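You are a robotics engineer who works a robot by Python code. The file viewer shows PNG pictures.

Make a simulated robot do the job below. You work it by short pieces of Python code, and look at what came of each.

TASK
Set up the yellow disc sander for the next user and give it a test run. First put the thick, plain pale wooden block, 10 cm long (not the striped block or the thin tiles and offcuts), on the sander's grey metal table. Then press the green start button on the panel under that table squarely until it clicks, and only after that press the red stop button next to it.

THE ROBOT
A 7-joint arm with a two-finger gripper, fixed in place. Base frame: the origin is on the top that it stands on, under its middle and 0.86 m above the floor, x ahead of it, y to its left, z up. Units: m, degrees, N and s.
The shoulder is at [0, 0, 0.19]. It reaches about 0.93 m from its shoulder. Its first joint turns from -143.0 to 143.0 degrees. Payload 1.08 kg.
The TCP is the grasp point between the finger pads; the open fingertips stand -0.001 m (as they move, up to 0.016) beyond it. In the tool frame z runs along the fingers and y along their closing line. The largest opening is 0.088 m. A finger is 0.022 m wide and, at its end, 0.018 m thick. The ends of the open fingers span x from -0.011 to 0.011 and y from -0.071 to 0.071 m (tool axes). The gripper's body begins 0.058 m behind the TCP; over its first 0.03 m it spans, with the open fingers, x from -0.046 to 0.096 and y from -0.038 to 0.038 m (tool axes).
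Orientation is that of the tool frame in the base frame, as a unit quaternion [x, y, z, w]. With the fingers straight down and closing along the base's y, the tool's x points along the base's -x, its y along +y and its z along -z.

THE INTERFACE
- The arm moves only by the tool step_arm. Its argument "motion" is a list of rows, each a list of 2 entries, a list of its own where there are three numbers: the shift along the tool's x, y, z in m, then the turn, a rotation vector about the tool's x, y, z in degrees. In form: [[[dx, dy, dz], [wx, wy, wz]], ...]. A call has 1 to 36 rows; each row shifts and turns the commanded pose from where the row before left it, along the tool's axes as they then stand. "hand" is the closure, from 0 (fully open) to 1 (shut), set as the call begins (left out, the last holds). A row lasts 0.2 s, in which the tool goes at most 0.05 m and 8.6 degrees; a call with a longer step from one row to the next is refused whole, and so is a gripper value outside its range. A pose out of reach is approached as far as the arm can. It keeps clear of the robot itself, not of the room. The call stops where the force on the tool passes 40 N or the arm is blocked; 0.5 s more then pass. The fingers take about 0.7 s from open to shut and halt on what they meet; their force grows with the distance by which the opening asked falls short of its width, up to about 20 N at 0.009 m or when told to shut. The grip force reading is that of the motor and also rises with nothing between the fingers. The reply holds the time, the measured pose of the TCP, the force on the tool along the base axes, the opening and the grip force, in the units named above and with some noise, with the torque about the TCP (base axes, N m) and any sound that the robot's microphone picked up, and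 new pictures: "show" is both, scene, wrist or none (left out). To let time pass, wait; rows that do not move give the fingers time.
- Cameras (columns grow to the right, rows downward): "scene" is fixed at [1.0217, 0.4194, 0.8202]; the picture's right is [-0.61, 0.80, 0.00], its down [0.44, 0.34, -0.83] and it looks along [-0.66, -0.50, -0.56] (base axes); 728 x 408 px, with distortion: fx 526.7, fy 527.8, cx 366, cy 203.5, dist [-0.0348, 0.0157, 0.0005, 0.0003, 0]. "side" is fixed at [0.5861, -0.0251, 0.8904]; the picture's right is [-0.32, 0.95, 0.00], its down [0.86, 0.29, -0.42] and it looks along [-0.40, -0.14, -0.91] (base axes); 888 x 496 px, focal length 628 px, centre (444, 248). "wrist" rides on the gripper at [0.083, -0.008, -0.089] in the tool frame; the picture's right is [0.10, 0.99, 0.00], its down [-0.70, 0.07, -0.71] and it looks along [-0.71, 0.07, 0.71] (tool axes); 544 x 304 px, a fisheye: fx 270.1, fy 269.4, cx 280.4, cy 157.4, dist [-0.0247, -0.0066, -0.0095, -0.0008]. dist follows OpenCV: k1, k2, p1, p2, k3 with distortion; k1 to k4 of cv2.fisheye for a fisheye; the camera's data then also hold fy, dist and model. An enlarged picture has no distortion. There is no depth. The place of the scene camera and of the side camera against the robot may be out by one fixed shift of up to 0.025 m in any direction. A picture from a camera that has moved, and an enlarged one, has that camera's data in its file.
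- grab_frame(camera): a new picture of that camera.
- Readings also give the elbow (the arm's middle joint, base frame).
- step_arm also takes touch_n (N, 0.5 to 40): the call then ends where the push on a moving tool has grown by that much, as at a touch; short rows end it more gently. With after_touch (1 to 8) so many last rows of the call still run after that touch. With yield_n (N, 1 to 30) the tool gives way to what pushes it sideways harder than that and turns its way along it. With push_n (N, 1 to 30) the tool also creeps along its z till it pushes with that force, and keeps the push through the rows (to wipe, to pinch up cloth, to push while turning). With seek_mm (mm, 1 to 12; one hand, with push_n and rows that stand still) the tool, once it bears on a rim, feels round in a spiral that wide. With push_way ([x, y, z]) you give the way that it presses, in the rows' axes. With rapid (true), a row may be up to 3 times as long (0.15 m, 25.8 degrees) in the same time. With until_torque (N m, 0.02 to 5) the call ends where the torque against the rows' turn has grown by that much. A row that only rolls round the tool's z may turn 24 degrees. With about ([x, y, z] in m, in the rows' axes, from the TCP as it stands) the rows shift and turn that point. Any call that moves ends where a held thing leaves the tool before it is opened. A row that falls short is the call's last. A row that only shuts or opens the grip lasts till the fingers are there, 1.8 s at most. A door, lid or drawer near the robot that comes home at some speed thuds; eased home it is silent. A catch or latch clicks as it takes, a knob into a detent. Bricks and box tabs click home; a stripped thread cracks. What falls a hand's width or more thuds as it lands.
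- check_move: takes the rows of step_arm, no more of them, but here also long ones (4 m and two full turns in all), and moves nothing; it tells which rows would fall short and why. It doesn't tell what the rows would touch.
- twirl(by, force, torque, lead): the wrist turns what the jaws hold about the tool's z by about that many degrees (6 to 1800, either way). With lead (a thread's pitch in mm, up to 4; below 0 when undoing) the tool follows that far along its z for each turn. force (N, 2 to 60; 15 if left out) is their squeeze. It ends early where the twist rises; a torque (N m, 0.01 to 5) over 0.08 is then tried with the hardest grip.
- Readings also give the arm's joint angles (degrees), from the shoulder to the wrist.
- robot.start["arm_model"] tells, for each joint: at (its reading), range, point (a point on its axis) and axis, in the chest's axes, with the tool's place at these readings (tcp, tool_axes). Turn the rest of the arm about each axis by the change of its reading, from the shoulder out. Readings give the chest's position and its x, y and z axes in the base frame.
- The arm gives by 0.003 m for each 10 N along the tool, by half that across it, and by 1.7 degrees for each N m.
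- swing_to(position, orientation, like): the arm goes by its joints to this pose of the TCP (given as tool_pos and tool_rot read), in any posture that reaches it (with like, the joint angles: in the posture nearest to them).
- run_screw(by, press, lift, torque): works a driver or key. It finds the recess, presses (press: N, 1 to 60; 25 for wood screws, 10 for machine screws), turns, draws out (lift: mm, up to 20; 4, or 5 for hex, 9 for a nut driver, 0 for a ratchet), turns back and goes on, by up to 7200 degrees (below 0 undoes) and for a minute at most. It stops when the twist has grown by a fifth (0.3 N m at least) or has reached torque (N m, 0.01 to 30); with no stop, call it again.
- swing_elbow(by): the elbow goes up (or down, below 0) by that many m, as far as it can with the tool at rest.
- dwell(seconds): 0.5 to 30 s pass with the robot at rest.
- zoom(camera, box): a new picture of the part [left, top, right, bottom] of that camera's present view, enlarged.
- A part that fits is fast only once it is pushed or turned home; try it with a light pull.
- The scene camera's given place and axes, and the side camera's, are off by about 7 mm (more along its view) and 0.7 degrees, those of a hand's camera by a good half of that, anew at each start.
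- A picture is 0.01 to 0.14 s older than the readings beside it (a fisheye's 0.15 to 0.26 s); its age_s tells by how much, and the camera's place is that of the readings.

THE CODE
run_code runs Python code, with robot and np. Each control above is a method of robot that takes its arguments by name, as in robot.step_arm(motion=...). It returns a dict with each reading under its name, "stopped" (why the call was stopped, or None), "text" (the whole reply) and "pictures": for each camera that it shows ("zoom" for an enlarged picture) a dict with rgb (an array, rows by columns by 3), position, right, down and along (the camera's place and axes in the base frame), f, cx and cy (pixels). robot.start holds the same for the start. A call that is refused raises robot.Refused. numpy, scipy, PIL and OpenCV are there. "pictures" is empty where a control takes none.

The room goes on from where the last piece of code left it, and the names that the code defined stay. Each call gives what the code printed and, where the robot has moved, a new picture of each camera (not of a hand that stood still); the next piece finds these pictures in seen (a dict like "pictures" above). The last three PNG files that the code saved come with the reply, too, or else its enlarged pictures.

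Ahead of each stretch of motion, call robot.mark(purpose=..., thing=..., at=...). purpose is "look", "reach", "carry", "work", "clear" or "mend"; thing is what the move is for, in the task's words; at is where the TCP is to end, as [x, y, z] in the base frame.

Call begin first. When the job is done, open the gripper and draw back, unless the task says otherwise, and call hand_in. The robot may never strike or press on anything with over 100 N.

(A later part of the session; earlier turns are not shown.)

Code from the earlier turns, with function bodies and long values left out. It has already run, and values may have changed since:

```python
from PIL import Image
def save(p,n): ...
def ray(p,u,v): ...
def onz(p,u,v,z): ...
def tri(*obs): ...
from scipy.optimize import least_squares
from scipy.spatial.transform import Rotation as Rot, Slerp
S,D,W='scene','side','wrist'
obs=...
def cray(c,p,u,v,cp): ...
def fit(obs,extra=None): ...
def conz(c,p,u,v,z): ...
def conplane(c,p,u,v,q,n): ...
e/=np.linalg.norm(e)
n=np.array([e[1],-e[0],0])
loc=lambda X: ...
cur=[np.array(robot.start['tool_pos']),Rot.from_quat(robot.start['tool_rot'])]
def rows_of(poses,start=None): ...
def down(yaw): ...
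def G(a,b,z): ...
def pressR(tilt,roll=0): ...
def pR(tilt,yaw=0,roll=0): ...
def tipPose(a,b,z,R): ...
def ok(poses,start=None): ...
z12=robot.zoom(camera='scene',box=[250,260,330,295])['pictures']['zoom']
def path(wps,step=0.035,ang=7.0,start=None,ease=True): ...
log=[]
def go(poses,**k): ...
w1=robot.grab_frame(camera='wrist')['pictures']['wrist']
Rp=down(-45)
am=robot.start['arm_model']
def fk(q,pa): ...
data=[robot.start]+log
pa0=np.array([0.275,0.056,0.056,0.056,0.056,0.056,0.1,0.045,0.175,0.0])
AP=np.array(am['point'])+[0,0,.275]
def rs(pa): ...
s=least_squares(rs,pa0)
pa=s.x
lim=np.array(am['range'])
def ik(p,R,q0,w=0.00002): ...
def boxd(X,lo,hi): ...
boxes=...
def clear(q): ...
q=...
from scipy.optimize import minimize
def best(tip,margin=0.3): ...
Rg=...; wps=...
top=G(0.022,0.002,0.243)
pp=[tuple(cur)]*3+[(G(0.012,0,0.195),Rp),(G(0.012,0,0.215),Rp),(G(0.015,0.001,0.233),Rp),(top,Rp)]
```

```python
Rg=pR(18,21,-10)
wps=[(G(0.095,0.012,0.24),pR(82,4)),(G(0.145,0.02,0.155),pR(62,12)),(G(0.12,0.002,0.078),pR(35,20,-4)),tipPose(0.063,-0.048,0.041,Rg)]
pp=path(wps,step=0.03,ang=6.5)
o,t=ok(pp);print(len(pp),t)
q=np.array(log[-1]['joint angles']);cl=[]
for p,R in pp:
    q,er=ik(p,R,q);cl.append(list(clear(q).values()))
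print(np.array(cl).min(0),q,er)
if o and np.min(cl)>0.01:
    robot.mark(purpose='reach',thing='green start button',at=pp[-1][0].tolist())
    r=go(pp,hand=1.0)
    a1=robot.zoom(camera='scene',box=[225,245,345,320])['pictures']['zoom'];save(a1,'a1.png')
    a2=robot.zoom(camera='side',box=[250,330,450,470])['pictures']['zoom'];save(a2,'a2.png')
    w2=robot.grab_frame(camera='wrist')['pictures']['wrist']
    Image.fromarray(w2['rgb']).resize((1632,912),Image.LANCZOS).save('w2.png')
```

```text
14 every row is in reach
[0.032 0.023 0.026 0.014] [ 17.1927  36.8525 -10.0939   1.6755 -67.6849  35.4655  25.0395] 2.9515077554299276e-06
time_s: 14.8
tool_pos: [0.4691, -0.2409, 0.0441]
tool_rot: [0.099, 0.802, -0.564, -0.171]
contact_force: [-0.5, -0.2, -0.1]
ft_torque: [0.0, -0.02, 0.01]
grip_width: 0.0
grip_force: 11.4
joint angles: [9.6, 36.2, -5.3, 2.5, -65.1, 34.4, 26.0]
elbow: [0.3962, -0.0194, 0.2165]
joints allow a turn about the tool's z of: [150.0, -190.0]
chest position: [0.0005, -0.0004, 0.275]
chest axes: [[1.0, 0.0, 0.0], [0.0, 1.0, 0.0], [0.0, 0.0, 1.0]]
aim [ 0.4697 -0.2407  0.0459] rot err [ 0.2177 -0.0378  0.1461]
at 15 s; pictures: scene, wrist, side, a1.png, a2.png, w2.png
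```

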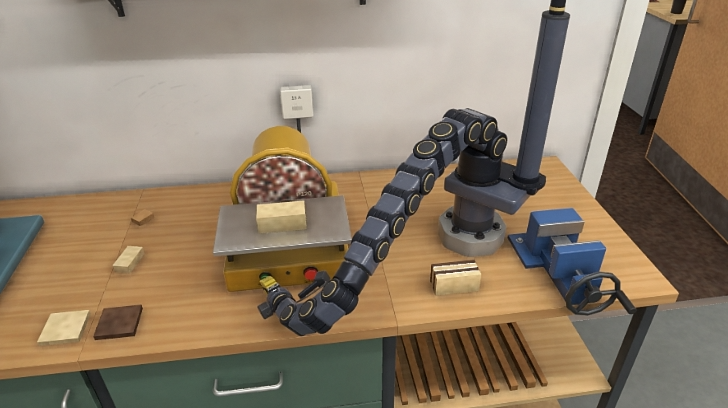

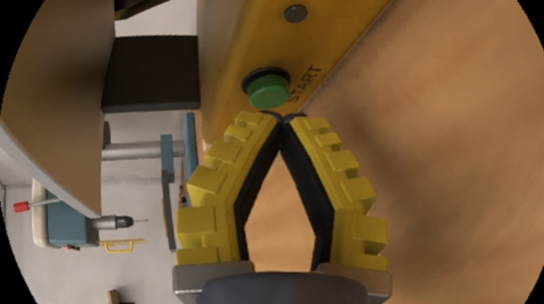

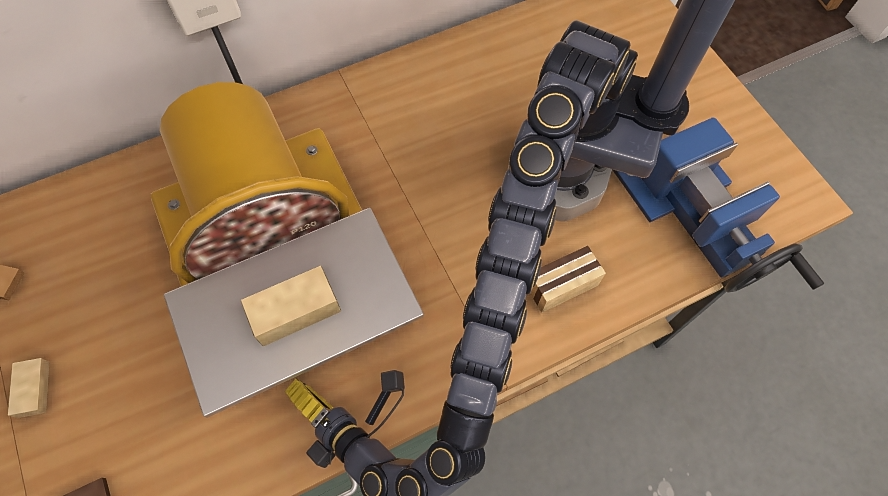

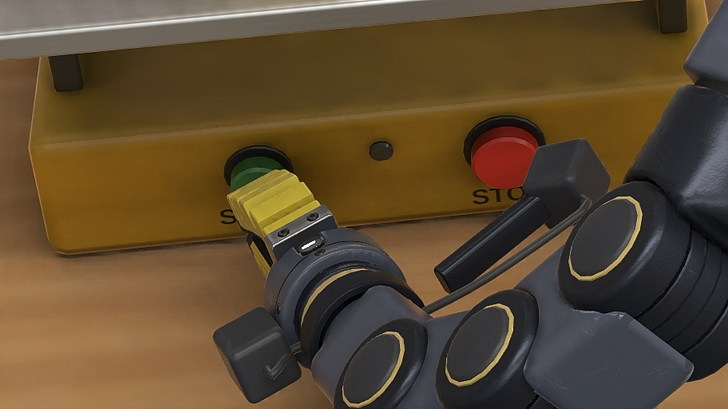

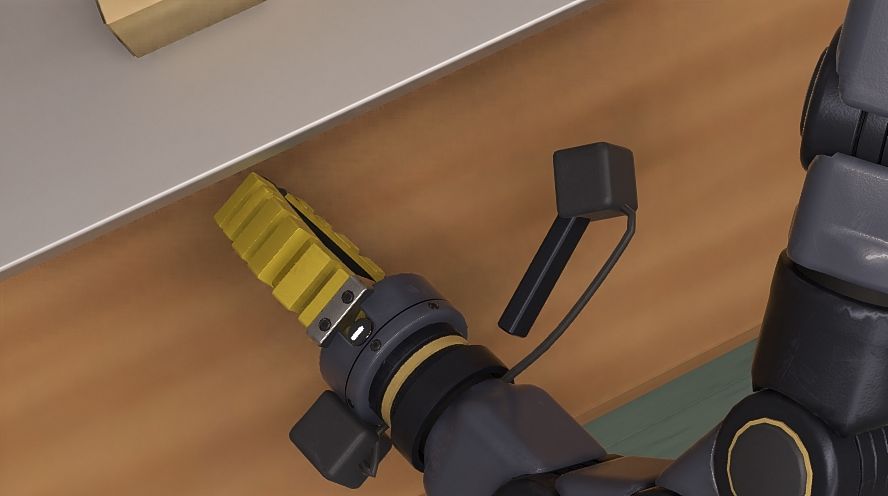

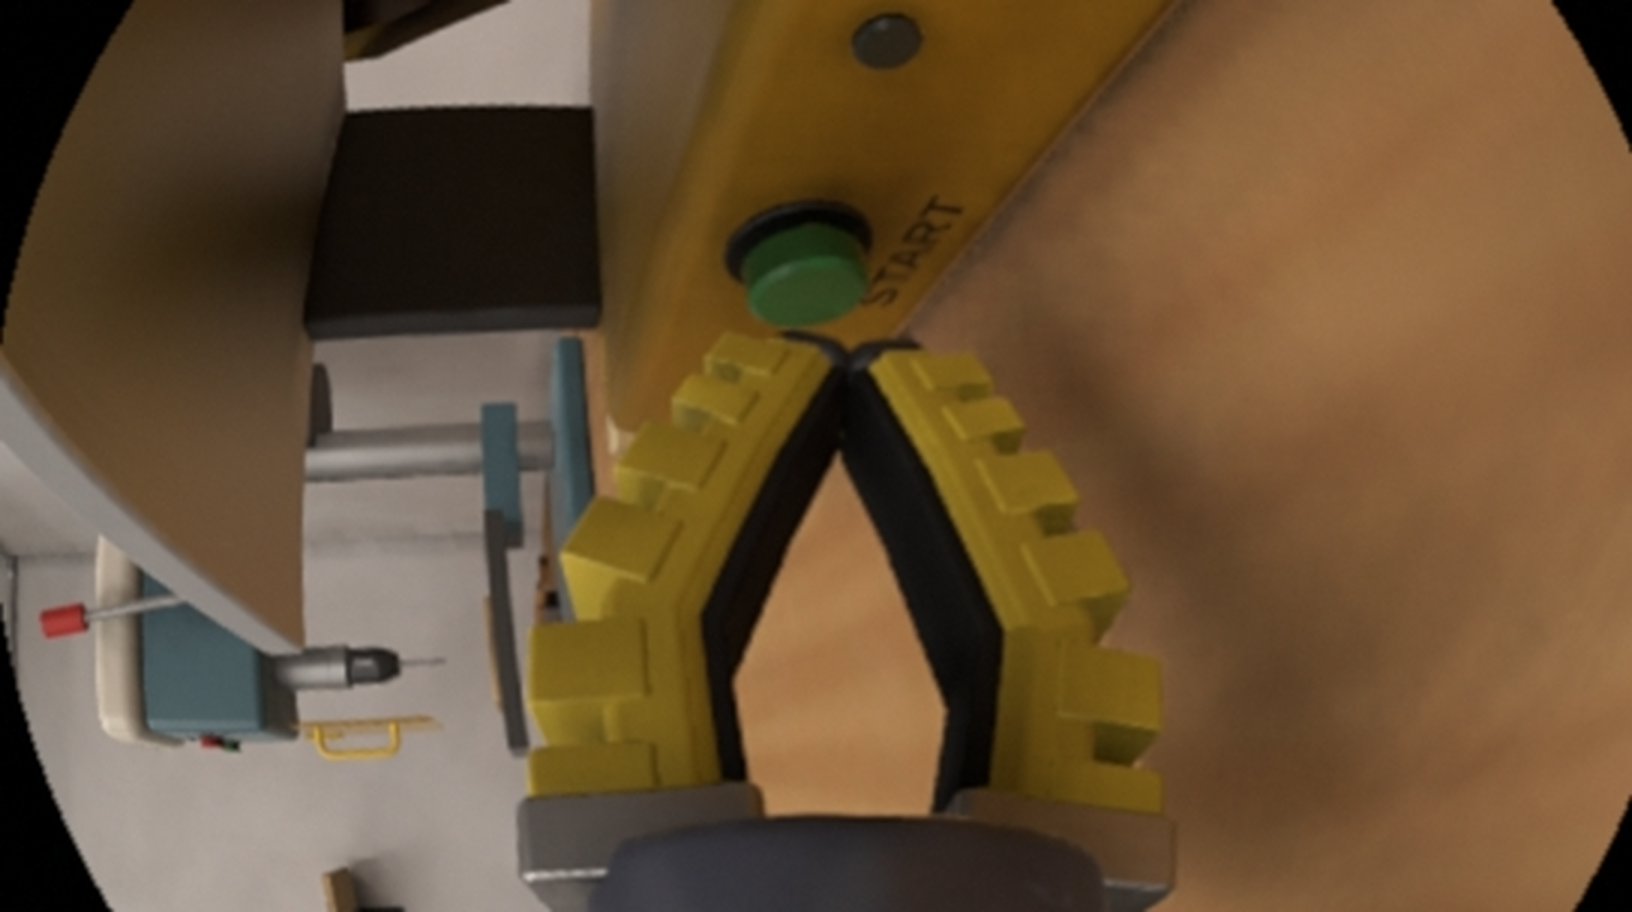

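```python
obs['green'].append((W,w2,808/3,293/3))
obs['lamp']=[(S,z12,346,164),(W,w1,101/3,366/3),(W,w2,887/3,44/3)]
cp,P=fit(obs)
for k in ('green','red','lamp','t2'):print(k,loc(P[k]))
print(cp[W])
tp=np.array(log[-1]['tool_pos']);tR=Rot.from_quat(log[-1]['tool_rot'])
print('tcp',loc(tp))
for nm,uv in dict(upper=(800,332),notch=(848,348),lower=(900,340),ribU=(725,333),ribL=(975,353)).items():
    X=conplane(W,w2,uv[0]/3,uv[1]/3,tp+tR.apply([0.009,0,0]),tR.apply([1,0,0]));print(nm,tR.inv().apply(X-tp),loc(X))
for uv in [(748,297),(867,280),(812,260),(803,327)]: print(loc(conplane(W,w2,uv[0]/3,uv[1]/3,P['green'],n)))
print(clear(np.array(log[-1]['joint angles'])))
```

```text
cost 11.160188632872403
green [ 0.0442 -0.0482  0.0412]
red [0.0447 0.0519 0.041 ]
lamp [0.0359 0.0015 0.0464]
t2 [0.0827 0.1409 0.1607]
(array([ 0.001 , -0.0015,  0.0028]), array([-0.0021, -0.0009,  0.0004]))
tcp [ 0.0766 -0.0423  0.0441]
upper [ 0.009  -0.0073  0.0187] [ 0.0548 -0.0425  0.0467]
notch [0.009  0.0002 0.0155] [ 0.0593 -0.0394  0.0406]
lower [0.009  0.0085 0.0189] [ 0.0581 -0.0384  0.0318]
ribU [ 0.009  -0.0189  0.0169] [ 0.0538 -0.045   0.0582]
ribL [0.009  0.0205 0.0174] [ 0.0621 -0.0346  0.021 ]
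[ 0.0442 -0.049   0.0521]
[ 0.0442 -0.042   0.0332]
[ 0.0442 -0.0375  0.0447]
[ 0.0442 -0.058   0.0392]
{'table': np.float64(0.043), 'base': np.float64(0.024), 'block': np.float64(0.084), 'bench': np.float64(0.014)}
at 15 s; pictures: none, as the robot has not moved
```

```python
l0=loc(cur[0]);print(l0)
eg,zg=l0[1]-0.004,l0[2]-0.002
pp=[(G(l0[0]-0.003,l0[1]-0.002,l0[2]-0.001),Rg),(G(l0[0]-0.006,eg,zg),Rg)]+[(G(l0[0]-0.006-0.0015*i,eg,zg),Rg) for i in range(1,13)]
o,t=ok(pp);print(t)
if o:
    robot.mark(purpose='work',thing='green start button',at=pp[-2][0].tolist())
    r=go(pp,touch_n=9)
    print(loc(np.array(r['tool_pos'])),r.keys())
    a1=robot.zoom(camera='scene',box=[200,140,380,310])['pictures']['zoom'];save(a1,'a1.png')
    w3=robot.grab_frame(camera='wrist')['pictures']['wrist']
    Image.fromarray(w3['rgb']).resize((1632,912),Image.LANCZOS).save('w3.png')
```

```text
[ 0.0772 -0.0425  0.0459]
every row is in reach
time_s: 17.7
tool_pos: [0.4595, -0.2555, 0.043]
tool_rot: [0.097, 0.803, -0.564, -0.168]
contact_force: [6.5, 6.2, -0.9]
ft_torque: [-0.03, 0.0, -0.02]
grip_width: 0.0
grip_force: 12.5
joint angles: [4.8, 34.8, -1.0, 4.9, -64.0, 32.0, 29.3]
elbow: [0.3994, -0.0252, 0.2283]
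joints allow a turn about the tool's z of: [150.0, -200.0]
chest position: [0.0005, -0.0004, 0.275]
chest axes: [[1.0, 0.0, 0.0], [0.0, 1.0, 0.0], [0.0, 0.0, 1.0]]
heard: click
aim [ 0.4556 -0.2605  0.0439] rot err [ 0.1588 -0.4623  0.144 ]
[ 0.0595 -0.0458  0.043 ] dict_keys(['stopped', 'text', 'time_s', 'tool_pos', 'tool_rot', 'contact_force', 'ft_torque', 'grip_width', 'grip_force', 'joint angles', 'elbow', "joints allow a turn about the tool's z of", 'chest position', 'chest axes', 'heard', 'pictures'])
at 19 s; pictures: scene, wrist, side, a1.png, w3.png
```

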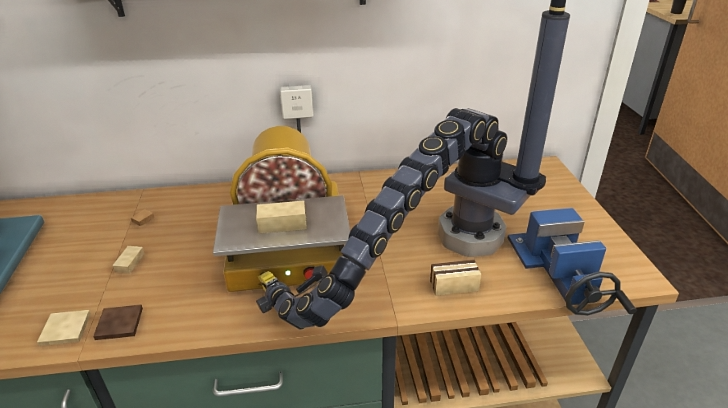

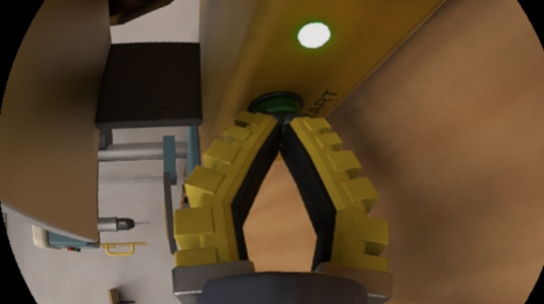

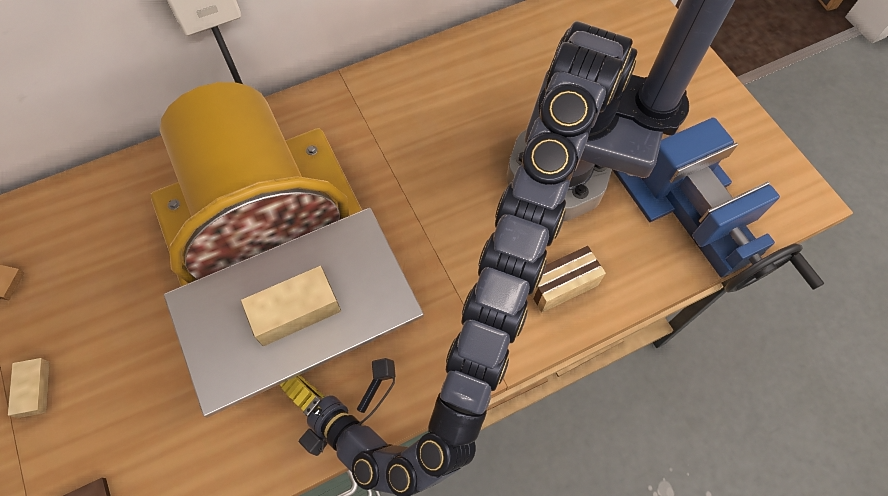

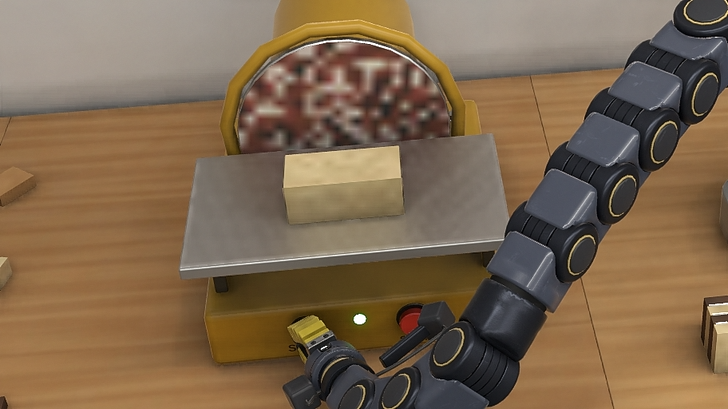

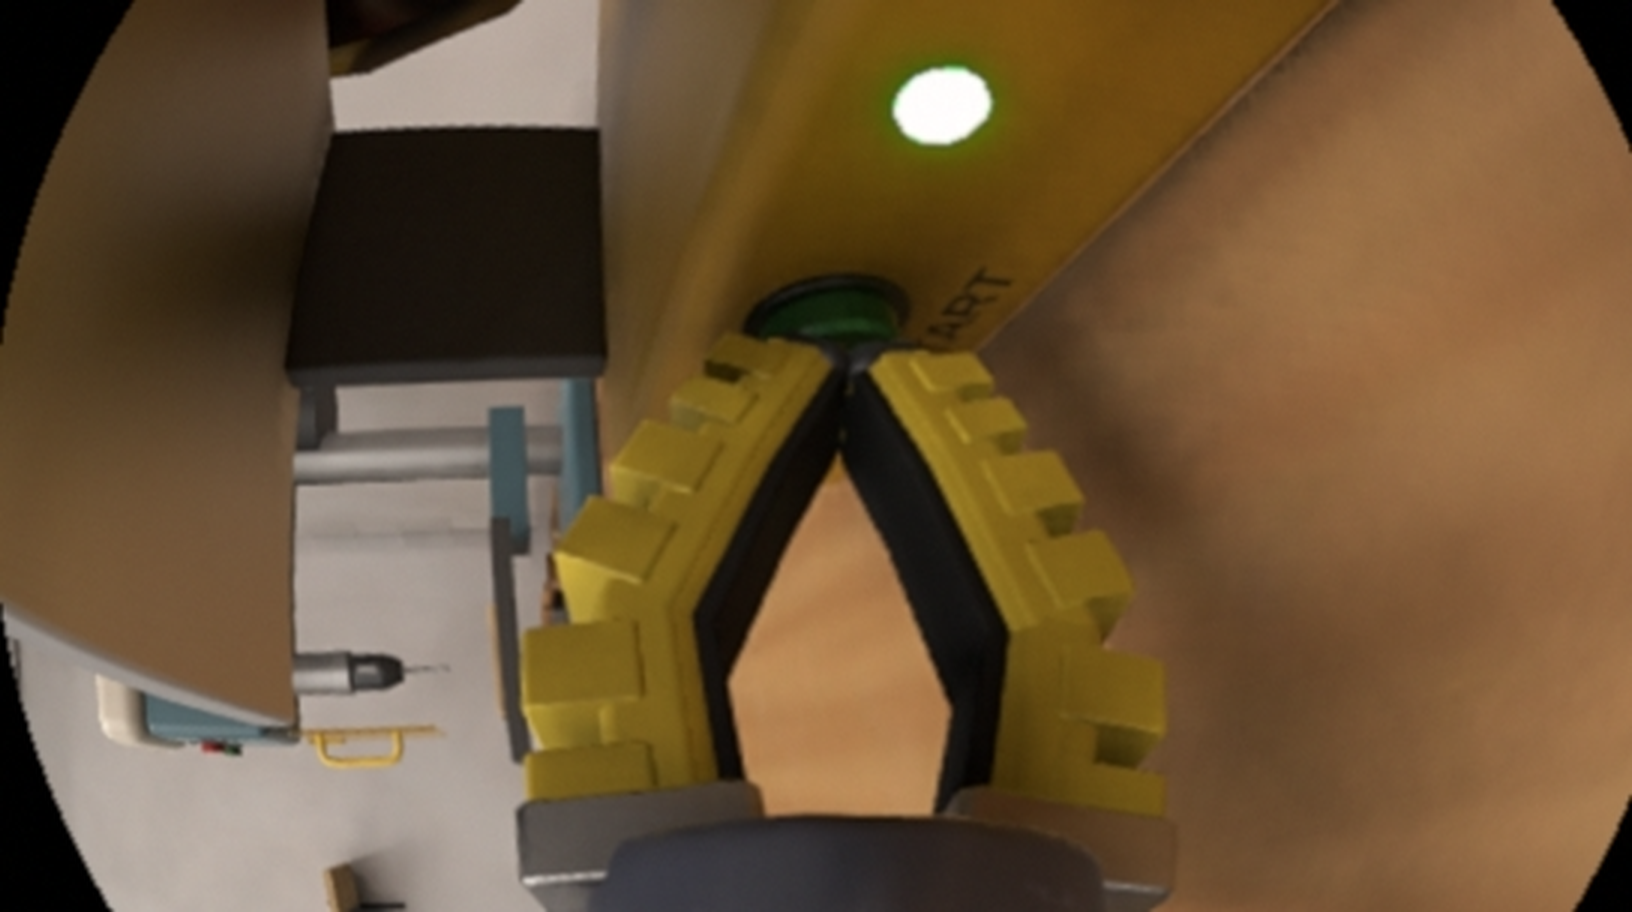

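```python
Rr=pR(18,6,-5)
lead=np.array([0.003,-0.007,0.018])
def redP(a): return (G(a,0.0517,0.045)-Rr.apply(lead),Rr)
print(loc(redP(0.057)[0]))
pp=[(G(0.062,eg,zg),Rg),(G(0.073,eg+0.002,zg+0.001),Rg)]
pp+=path([(G(0.082,-0.02,0.046),pR(18,17,-9)),(G(0.082,0.035,0.045),pR(18,9,-6)),redP(0.056)],step=0.02,start=pp[-1])
o,t=ok(pp+[redP(0.032)]);print(len(pp),t)
q=np.array(log[-1]['joint angles']);cl=[]
for p,R in pp+[redP(0.036)]:
    q,er=ik(p,R,q);cl.append(list(clear(q).values()));print(loc(p+R.apply(lead)),np.array(cl[-1]))
if o:
    robot.mark(purpose='reach',thing='red stop button',at=pp[-1][0].tolist())
    r=go(pp)
    w4=robot.grab_frame(camera='wrist')['pictures']['wrist']
    Image.fromarray(w4['rgb']).resize((1632,912),Image.LANCZOS).save('w4.png')
```

```text
[0.0765 0.0514 0.0437]
8 every row is in reach
[ 0.0433 -0.0519  0.0454] [0.035 0.008 0.074 0.012]
[ 0.0543 -0.0499  0.0464] [0.04  0.019 0.082 0.013]
[ 0.0579 -0.041   0.0469] [0.044 0.022 0.084 0.013]
[ 0.0631 -0.0231  0.0475] [0.051 0.027 0.086 0.014]
[0.0656 0.0006 0.0472] [0.055 0.03  0.088 0.013]
[0.0643 0.0248 0.0467] [0.055 0.029 0.087 0.013]
[0.0598 0.0428 0.0458] [0.054 0.024 0.086 0.012]
[0.056  0.0517 0.045 ] [0.052 0.02  0.084 0.011]
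[0.036  0.0517 0.045 ] [0.046 0.    0.076 0.011]
time_s: 23.5
tool_pos: [0.4025, -0.1733, 0.0425]
tool_rot: [0.238, 0.774, -0.545, -0.219]
contact_force: [0.3, 0.5, 0.4]
ft_torque: [-0.03, 0.0, 0.01]
grip_width: 0.0
grip_force: 11.5
joint angles: [-3.8, 33.6, 1.0, 6.5, -49.1, 36.1, 45.3]
elbow: [0.4011, 0.0164, 0.2464]
joints allow a turn about the tool's z of: [140.0, -220.0]
chest position: [0.0005, -0.0004, 0.275]
chest axes: [[1.0, 0.0, 0.0], [0.0, 1.0, 0.0], [0.0, 0.0, 1.0]]
aim [ 0.4021 -0.1755  0.0437] rot err [-0.0901 -0.006   0.2009]
at 24 s; pictures: scene, wrist, side, w4.png
```

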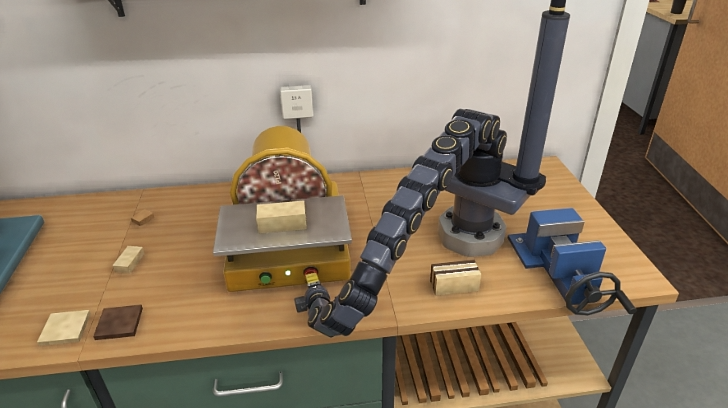

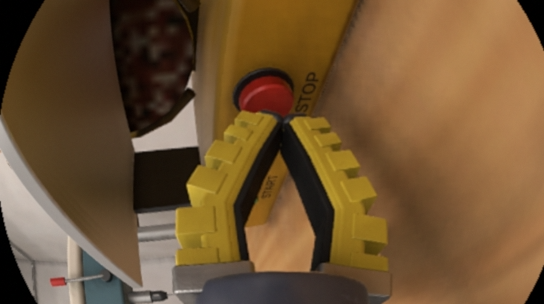

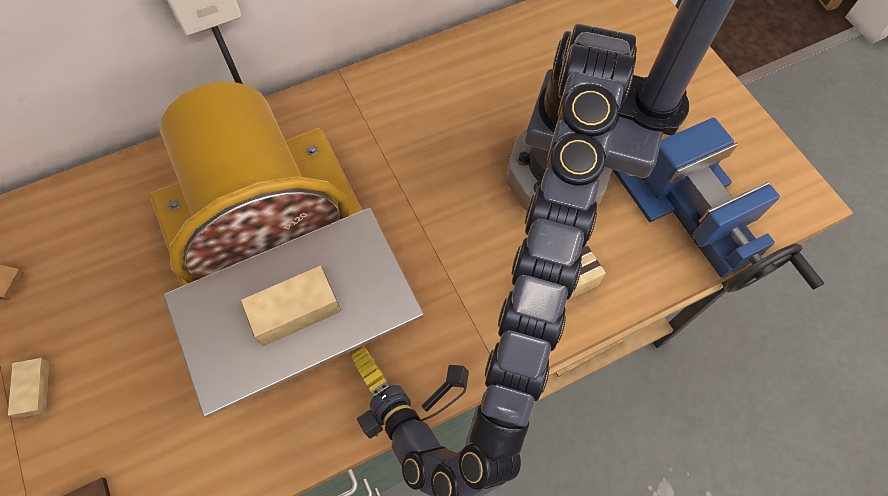

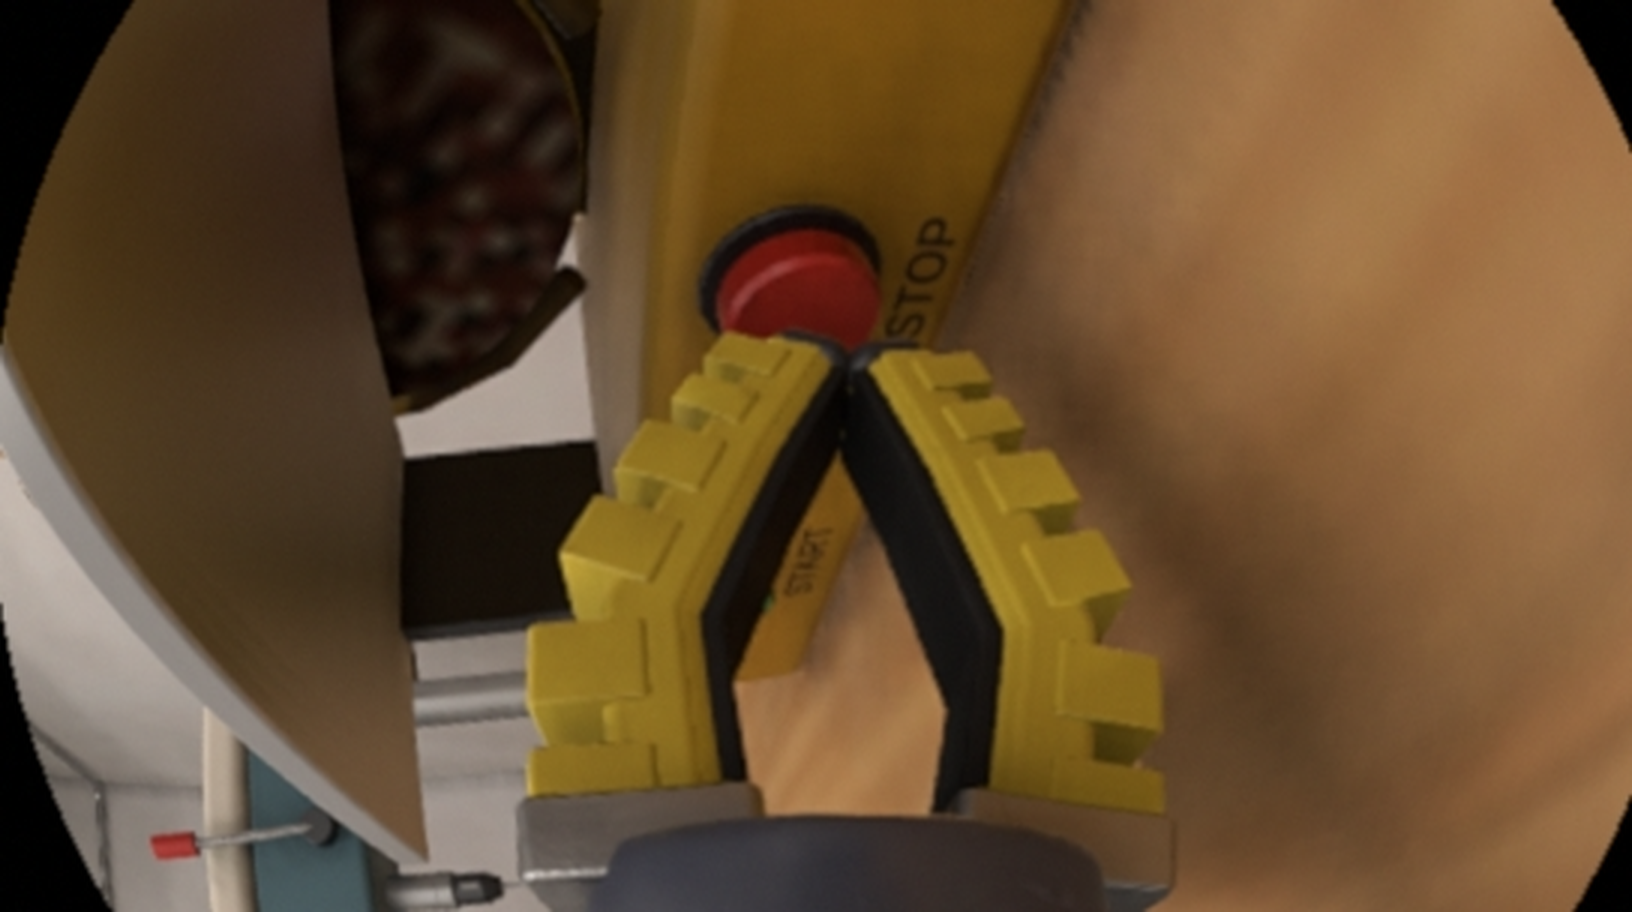

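```python
pp=[redP(0.053),redP(0.05)]+[redP(0.05-0.0015*i) for i in range(1,12)]
robot.mark(purpose='work',thing='red stop button',at=pp[-1][0].tolist())
r=go(pp,touch_n=10)
print(loc(np.array(r['tool_pos'])))
```

```text
time_s: 28.6
tool_pos: [0.39, -0.1854, 0.0428]
tool_rot: [0.238, 0.773, -0.546, -0.22]
contact_force: [1.8, 1.2, 0.5]
ft_torque: [-0.04, -0.01, -0.02]
grip_width: 0.0
grip_force: 11.6
joint angles: [-3.8, 32.7, 2.0, 8.3, -49.5, 34.7, 47.6]
elbow: [0.4005, 0.0098, 0.2515]
joints allow a turn about the tool's z of: [140.0, -220.0]
chest position: [0.0005, -0.0004, 0.275]
chest axes: [[1.0, 0.0, 0.0], [0.0, 1.0, 0.0], [0.0, 0.0, 1.0]]
heard: click
stopped in row 13: the force on the tool changed by as much as was asked; the commanded pose now lies on the row's line, as far along as the tool got
aim [ 0.3862 -0.1914  0.0437] rot err [0.0881 0.0808 0.1908]
[0.06   0.0529 0.0428]
at 29 s; pictures: scene, wrist, side
```

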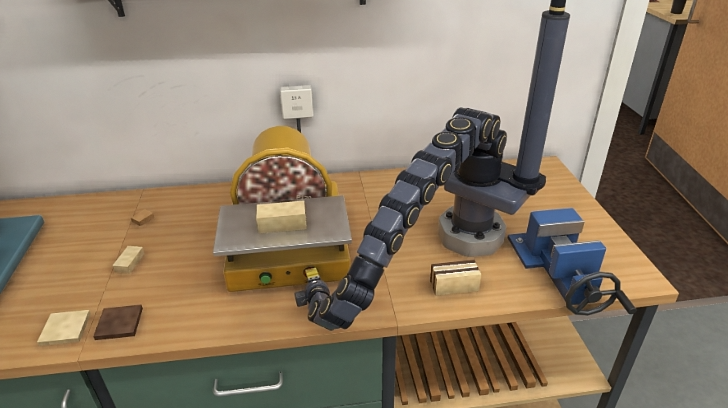

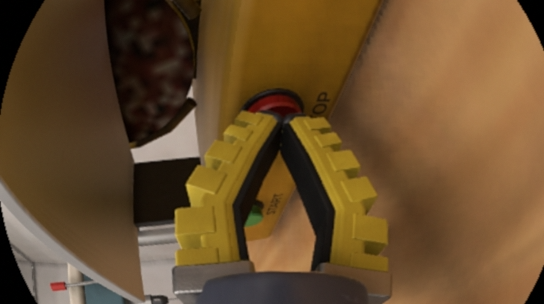

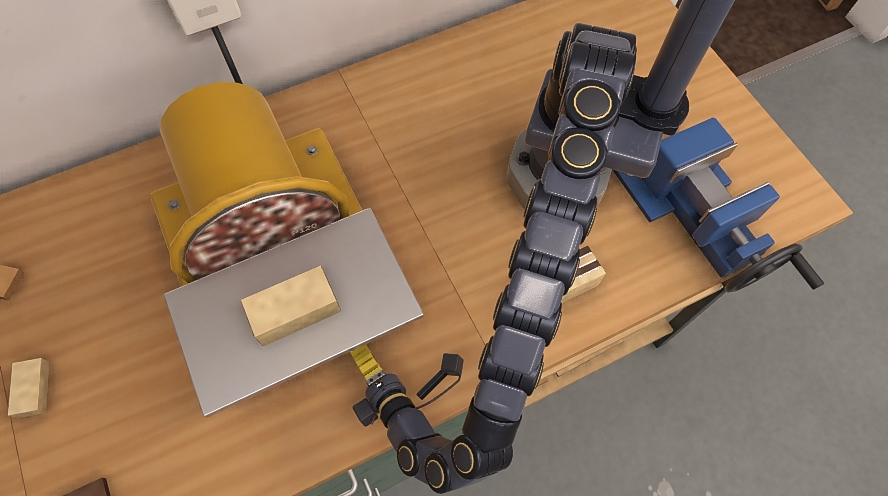

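```python
cur[1]=Rr
pp=[(G(0.068,0.053,0.0435),Rr)]
pp+=path([(G(0.088,0.06,0.052),pR(23,8,-5)),(G(0.145,0.10,0.098),pR(47,18,-2)),(G(0.20,0.15,0.17),pR(72,25)),(G(0.21,0.17,0.25),pR(88,30))],step=0.03,start=pp[-1])
o,t=ok(pp);print(len(pp),t)
q=np.array(log[-1]['joint angles']);cl=[];oc=[]
for p,R in pp:
    q,er=ik(p,R,q);cl.append(list(clear(q).values()))
    oc.append(min(boxd(p+R.apply([0,y,z]),np.array(lo),np.array(hi)) for y,z in [(.075,0),(-.075,0),(.06,-.03),(-.06,-.03),(.05,.016),(-.05,.016)] for lo,hi in boxes.values()))
    print(loc(p),np.array(cl[-1]),round(oc[-1],3),round(er,4))
k=next(i for i in range(len(pp)) if min(oc[i:])>0.025);print(k)
if o and np.min(cl)>0.009:
    robot.mark(purpose='clear',thing='red stop button',at=pp[-1][0].tolist())
    r=go(pp[:k+1])
    if not r['stopped']: r=go(pp[k+1:],hand=0.0)
```

```text
12 every row is in reach
[0.068  0.053  0.0435] [0.05  0.013 0.081 0.011] 0.0 0.0
[0.0808 0.0569 0.0485] [0.048 0.025 0.082 0.017] 0.0 0.0
[0.0994 0.0668 0.0591] [0.046 0.042 0.084 0.031] 0.0 0.0
[0.1179 0.0788 0.0726] [0.041 0.061 0.088 0.047] 0.011 0.0
[0.1345 0.0913 0.0875] [0.041 0.079 0.096 0.062] 0.005 0.0
[0.1517 0.1058 0.1049] [0.048 0.1   0.108 0.081] 0.014 0.0
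[0.1716 0.1235 0.1255] [0.063 0.125 0.127 0.102] 0.029 0.0
[0.1899 0.1404 0.1492] [0.079 0.151 0.147 0.128] 0.047 0.0
[0.2017 0.1518 0.1757] [0.093 0.174 0.16  0.157] 0.064 0.0
[0.2081 0.1612 0.2069] [0.109 0.198 0.17  0.19 ] 0.083 0.0
[0.2102 0.1676 0.2351] [0.124 0.218 0.179 0.219] 0.101 0.0
[0.21 0.17 0.25] [0.132 0.229 0.184 0.234] 0.111 0.0
6
time_s: 31.5
tool_pos: [0.4188, -0.0574, 0.1267]
tool_rot: [0.19, 0.942, -0.269, -0.059]
contact_force: [-0.3, 0.0, 0.8]
ft_torque: [0.0, 0.0, -0.01]
grip_width: 0.0
grip_force: 11.1
joint angles: [-11.0, 18.4, 3.7, 19.9, -34.9, 22.2, 48.7]
elbow: [0.3474, 0.0411, 0.4517]
joints allow a turn about the tool's z of: [130.0, -220.0]
chest position: [0.0005, -0.0004, 0.275]
chest axes: [[1.0, 0.0, 0.0], [0.0, 1.0, 0.0], [0.0, 0.0, 1.0]]
aim [ 0.419  -0.0565  0.1255] rot err [-0.0274 -0.1042 -0.0601]
time_s: 32.9
tool_pos: [0.4132, 0.0029, 0.2501]
tool_rot: [0.129, 0.991, -0.018, -0.004]
contact_force: [0.6, 0.7, 0.1]
ft_torque: [-0.02, 0.0, 0.01]
grip_width: 0.0882
grip_force: 0.1
joint angles: [-15.3, 9.1, 14.2, 21.9, -29.7, 22.0, 29.5]
elbow: [0.2593, -0.03, 0.5648]
joints allow a turn about the tool's z of: [170.0, -210.0]
chest position: [0.0005, -0.0004, 0.275]
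chest axes: [[1.0, 0.0, 0.0], [0.0, 1.0, 0.0], [0.0, 0.0, 1.0]]
aim [0.4132 0.0035 0.25  ] rot err [ 0.1059  0.183  -0.1525]
at 33 s; pictures: scene, wrist, side
```

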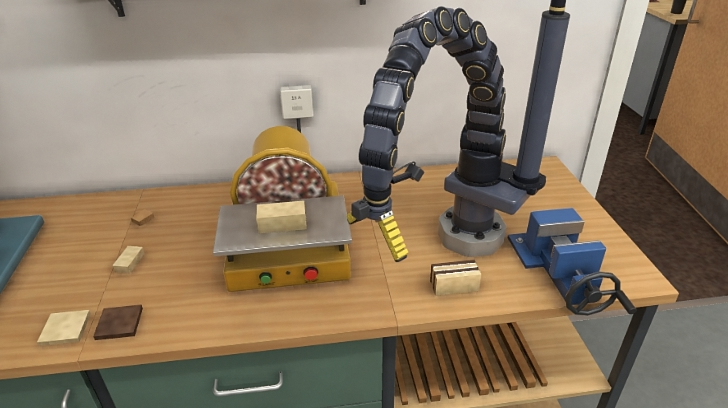

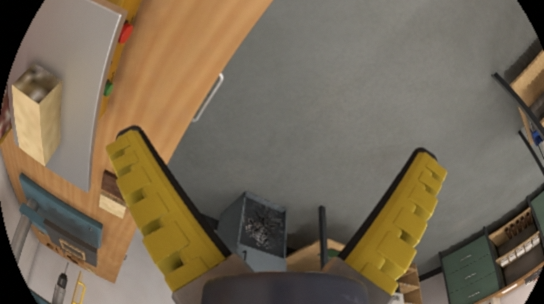

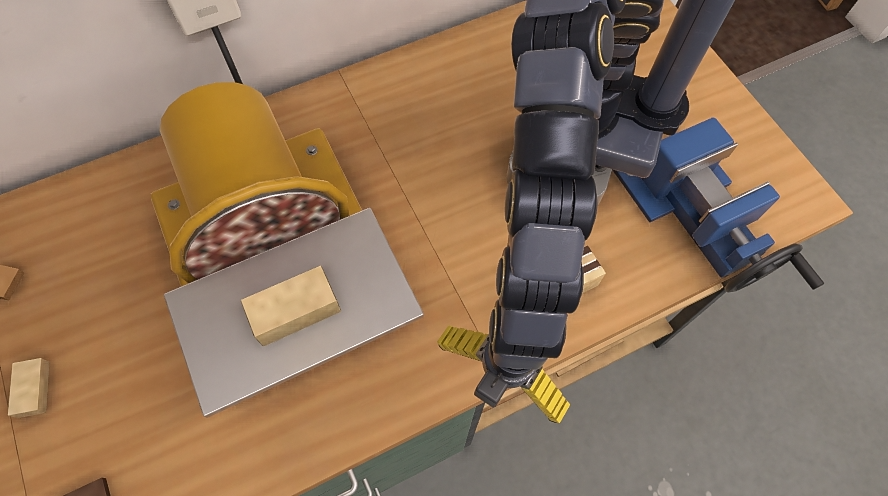

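```python
import time
f1=robot.zoom(camera='scene',box=[200,140,380,300])['pictures']['zoom'];save(f1,'f1.png')
time.sleep(0.7)
f2=robot.zoom(camera='scene',box=[200,140,380,300])['pictures']['zoom'];save(f2,'f2.png')
d=np.abs(f1['rgb'].astype(float)-f2['rgb']);print(d[60:140,280:420].mean(),d[60:140,20:160].mean())
```

```text
0.8188095238095238 0.8206845238095238
at 33 s; pictures: f1.png, f2.png
```

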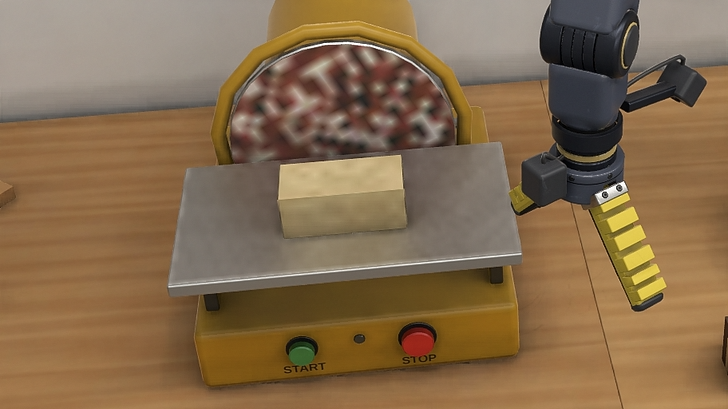

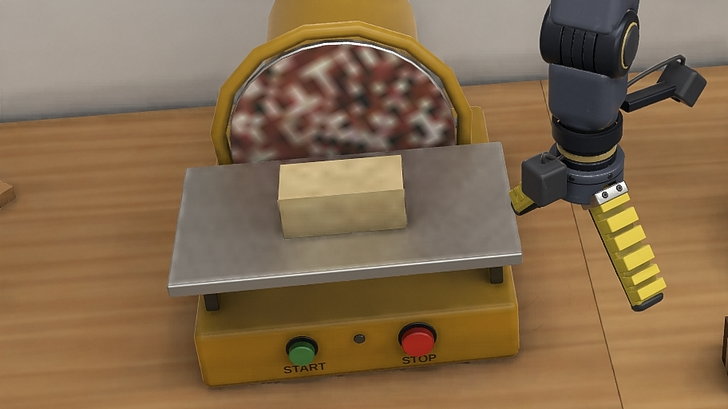

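Request:
hand_in()

```text
Handed in.
```

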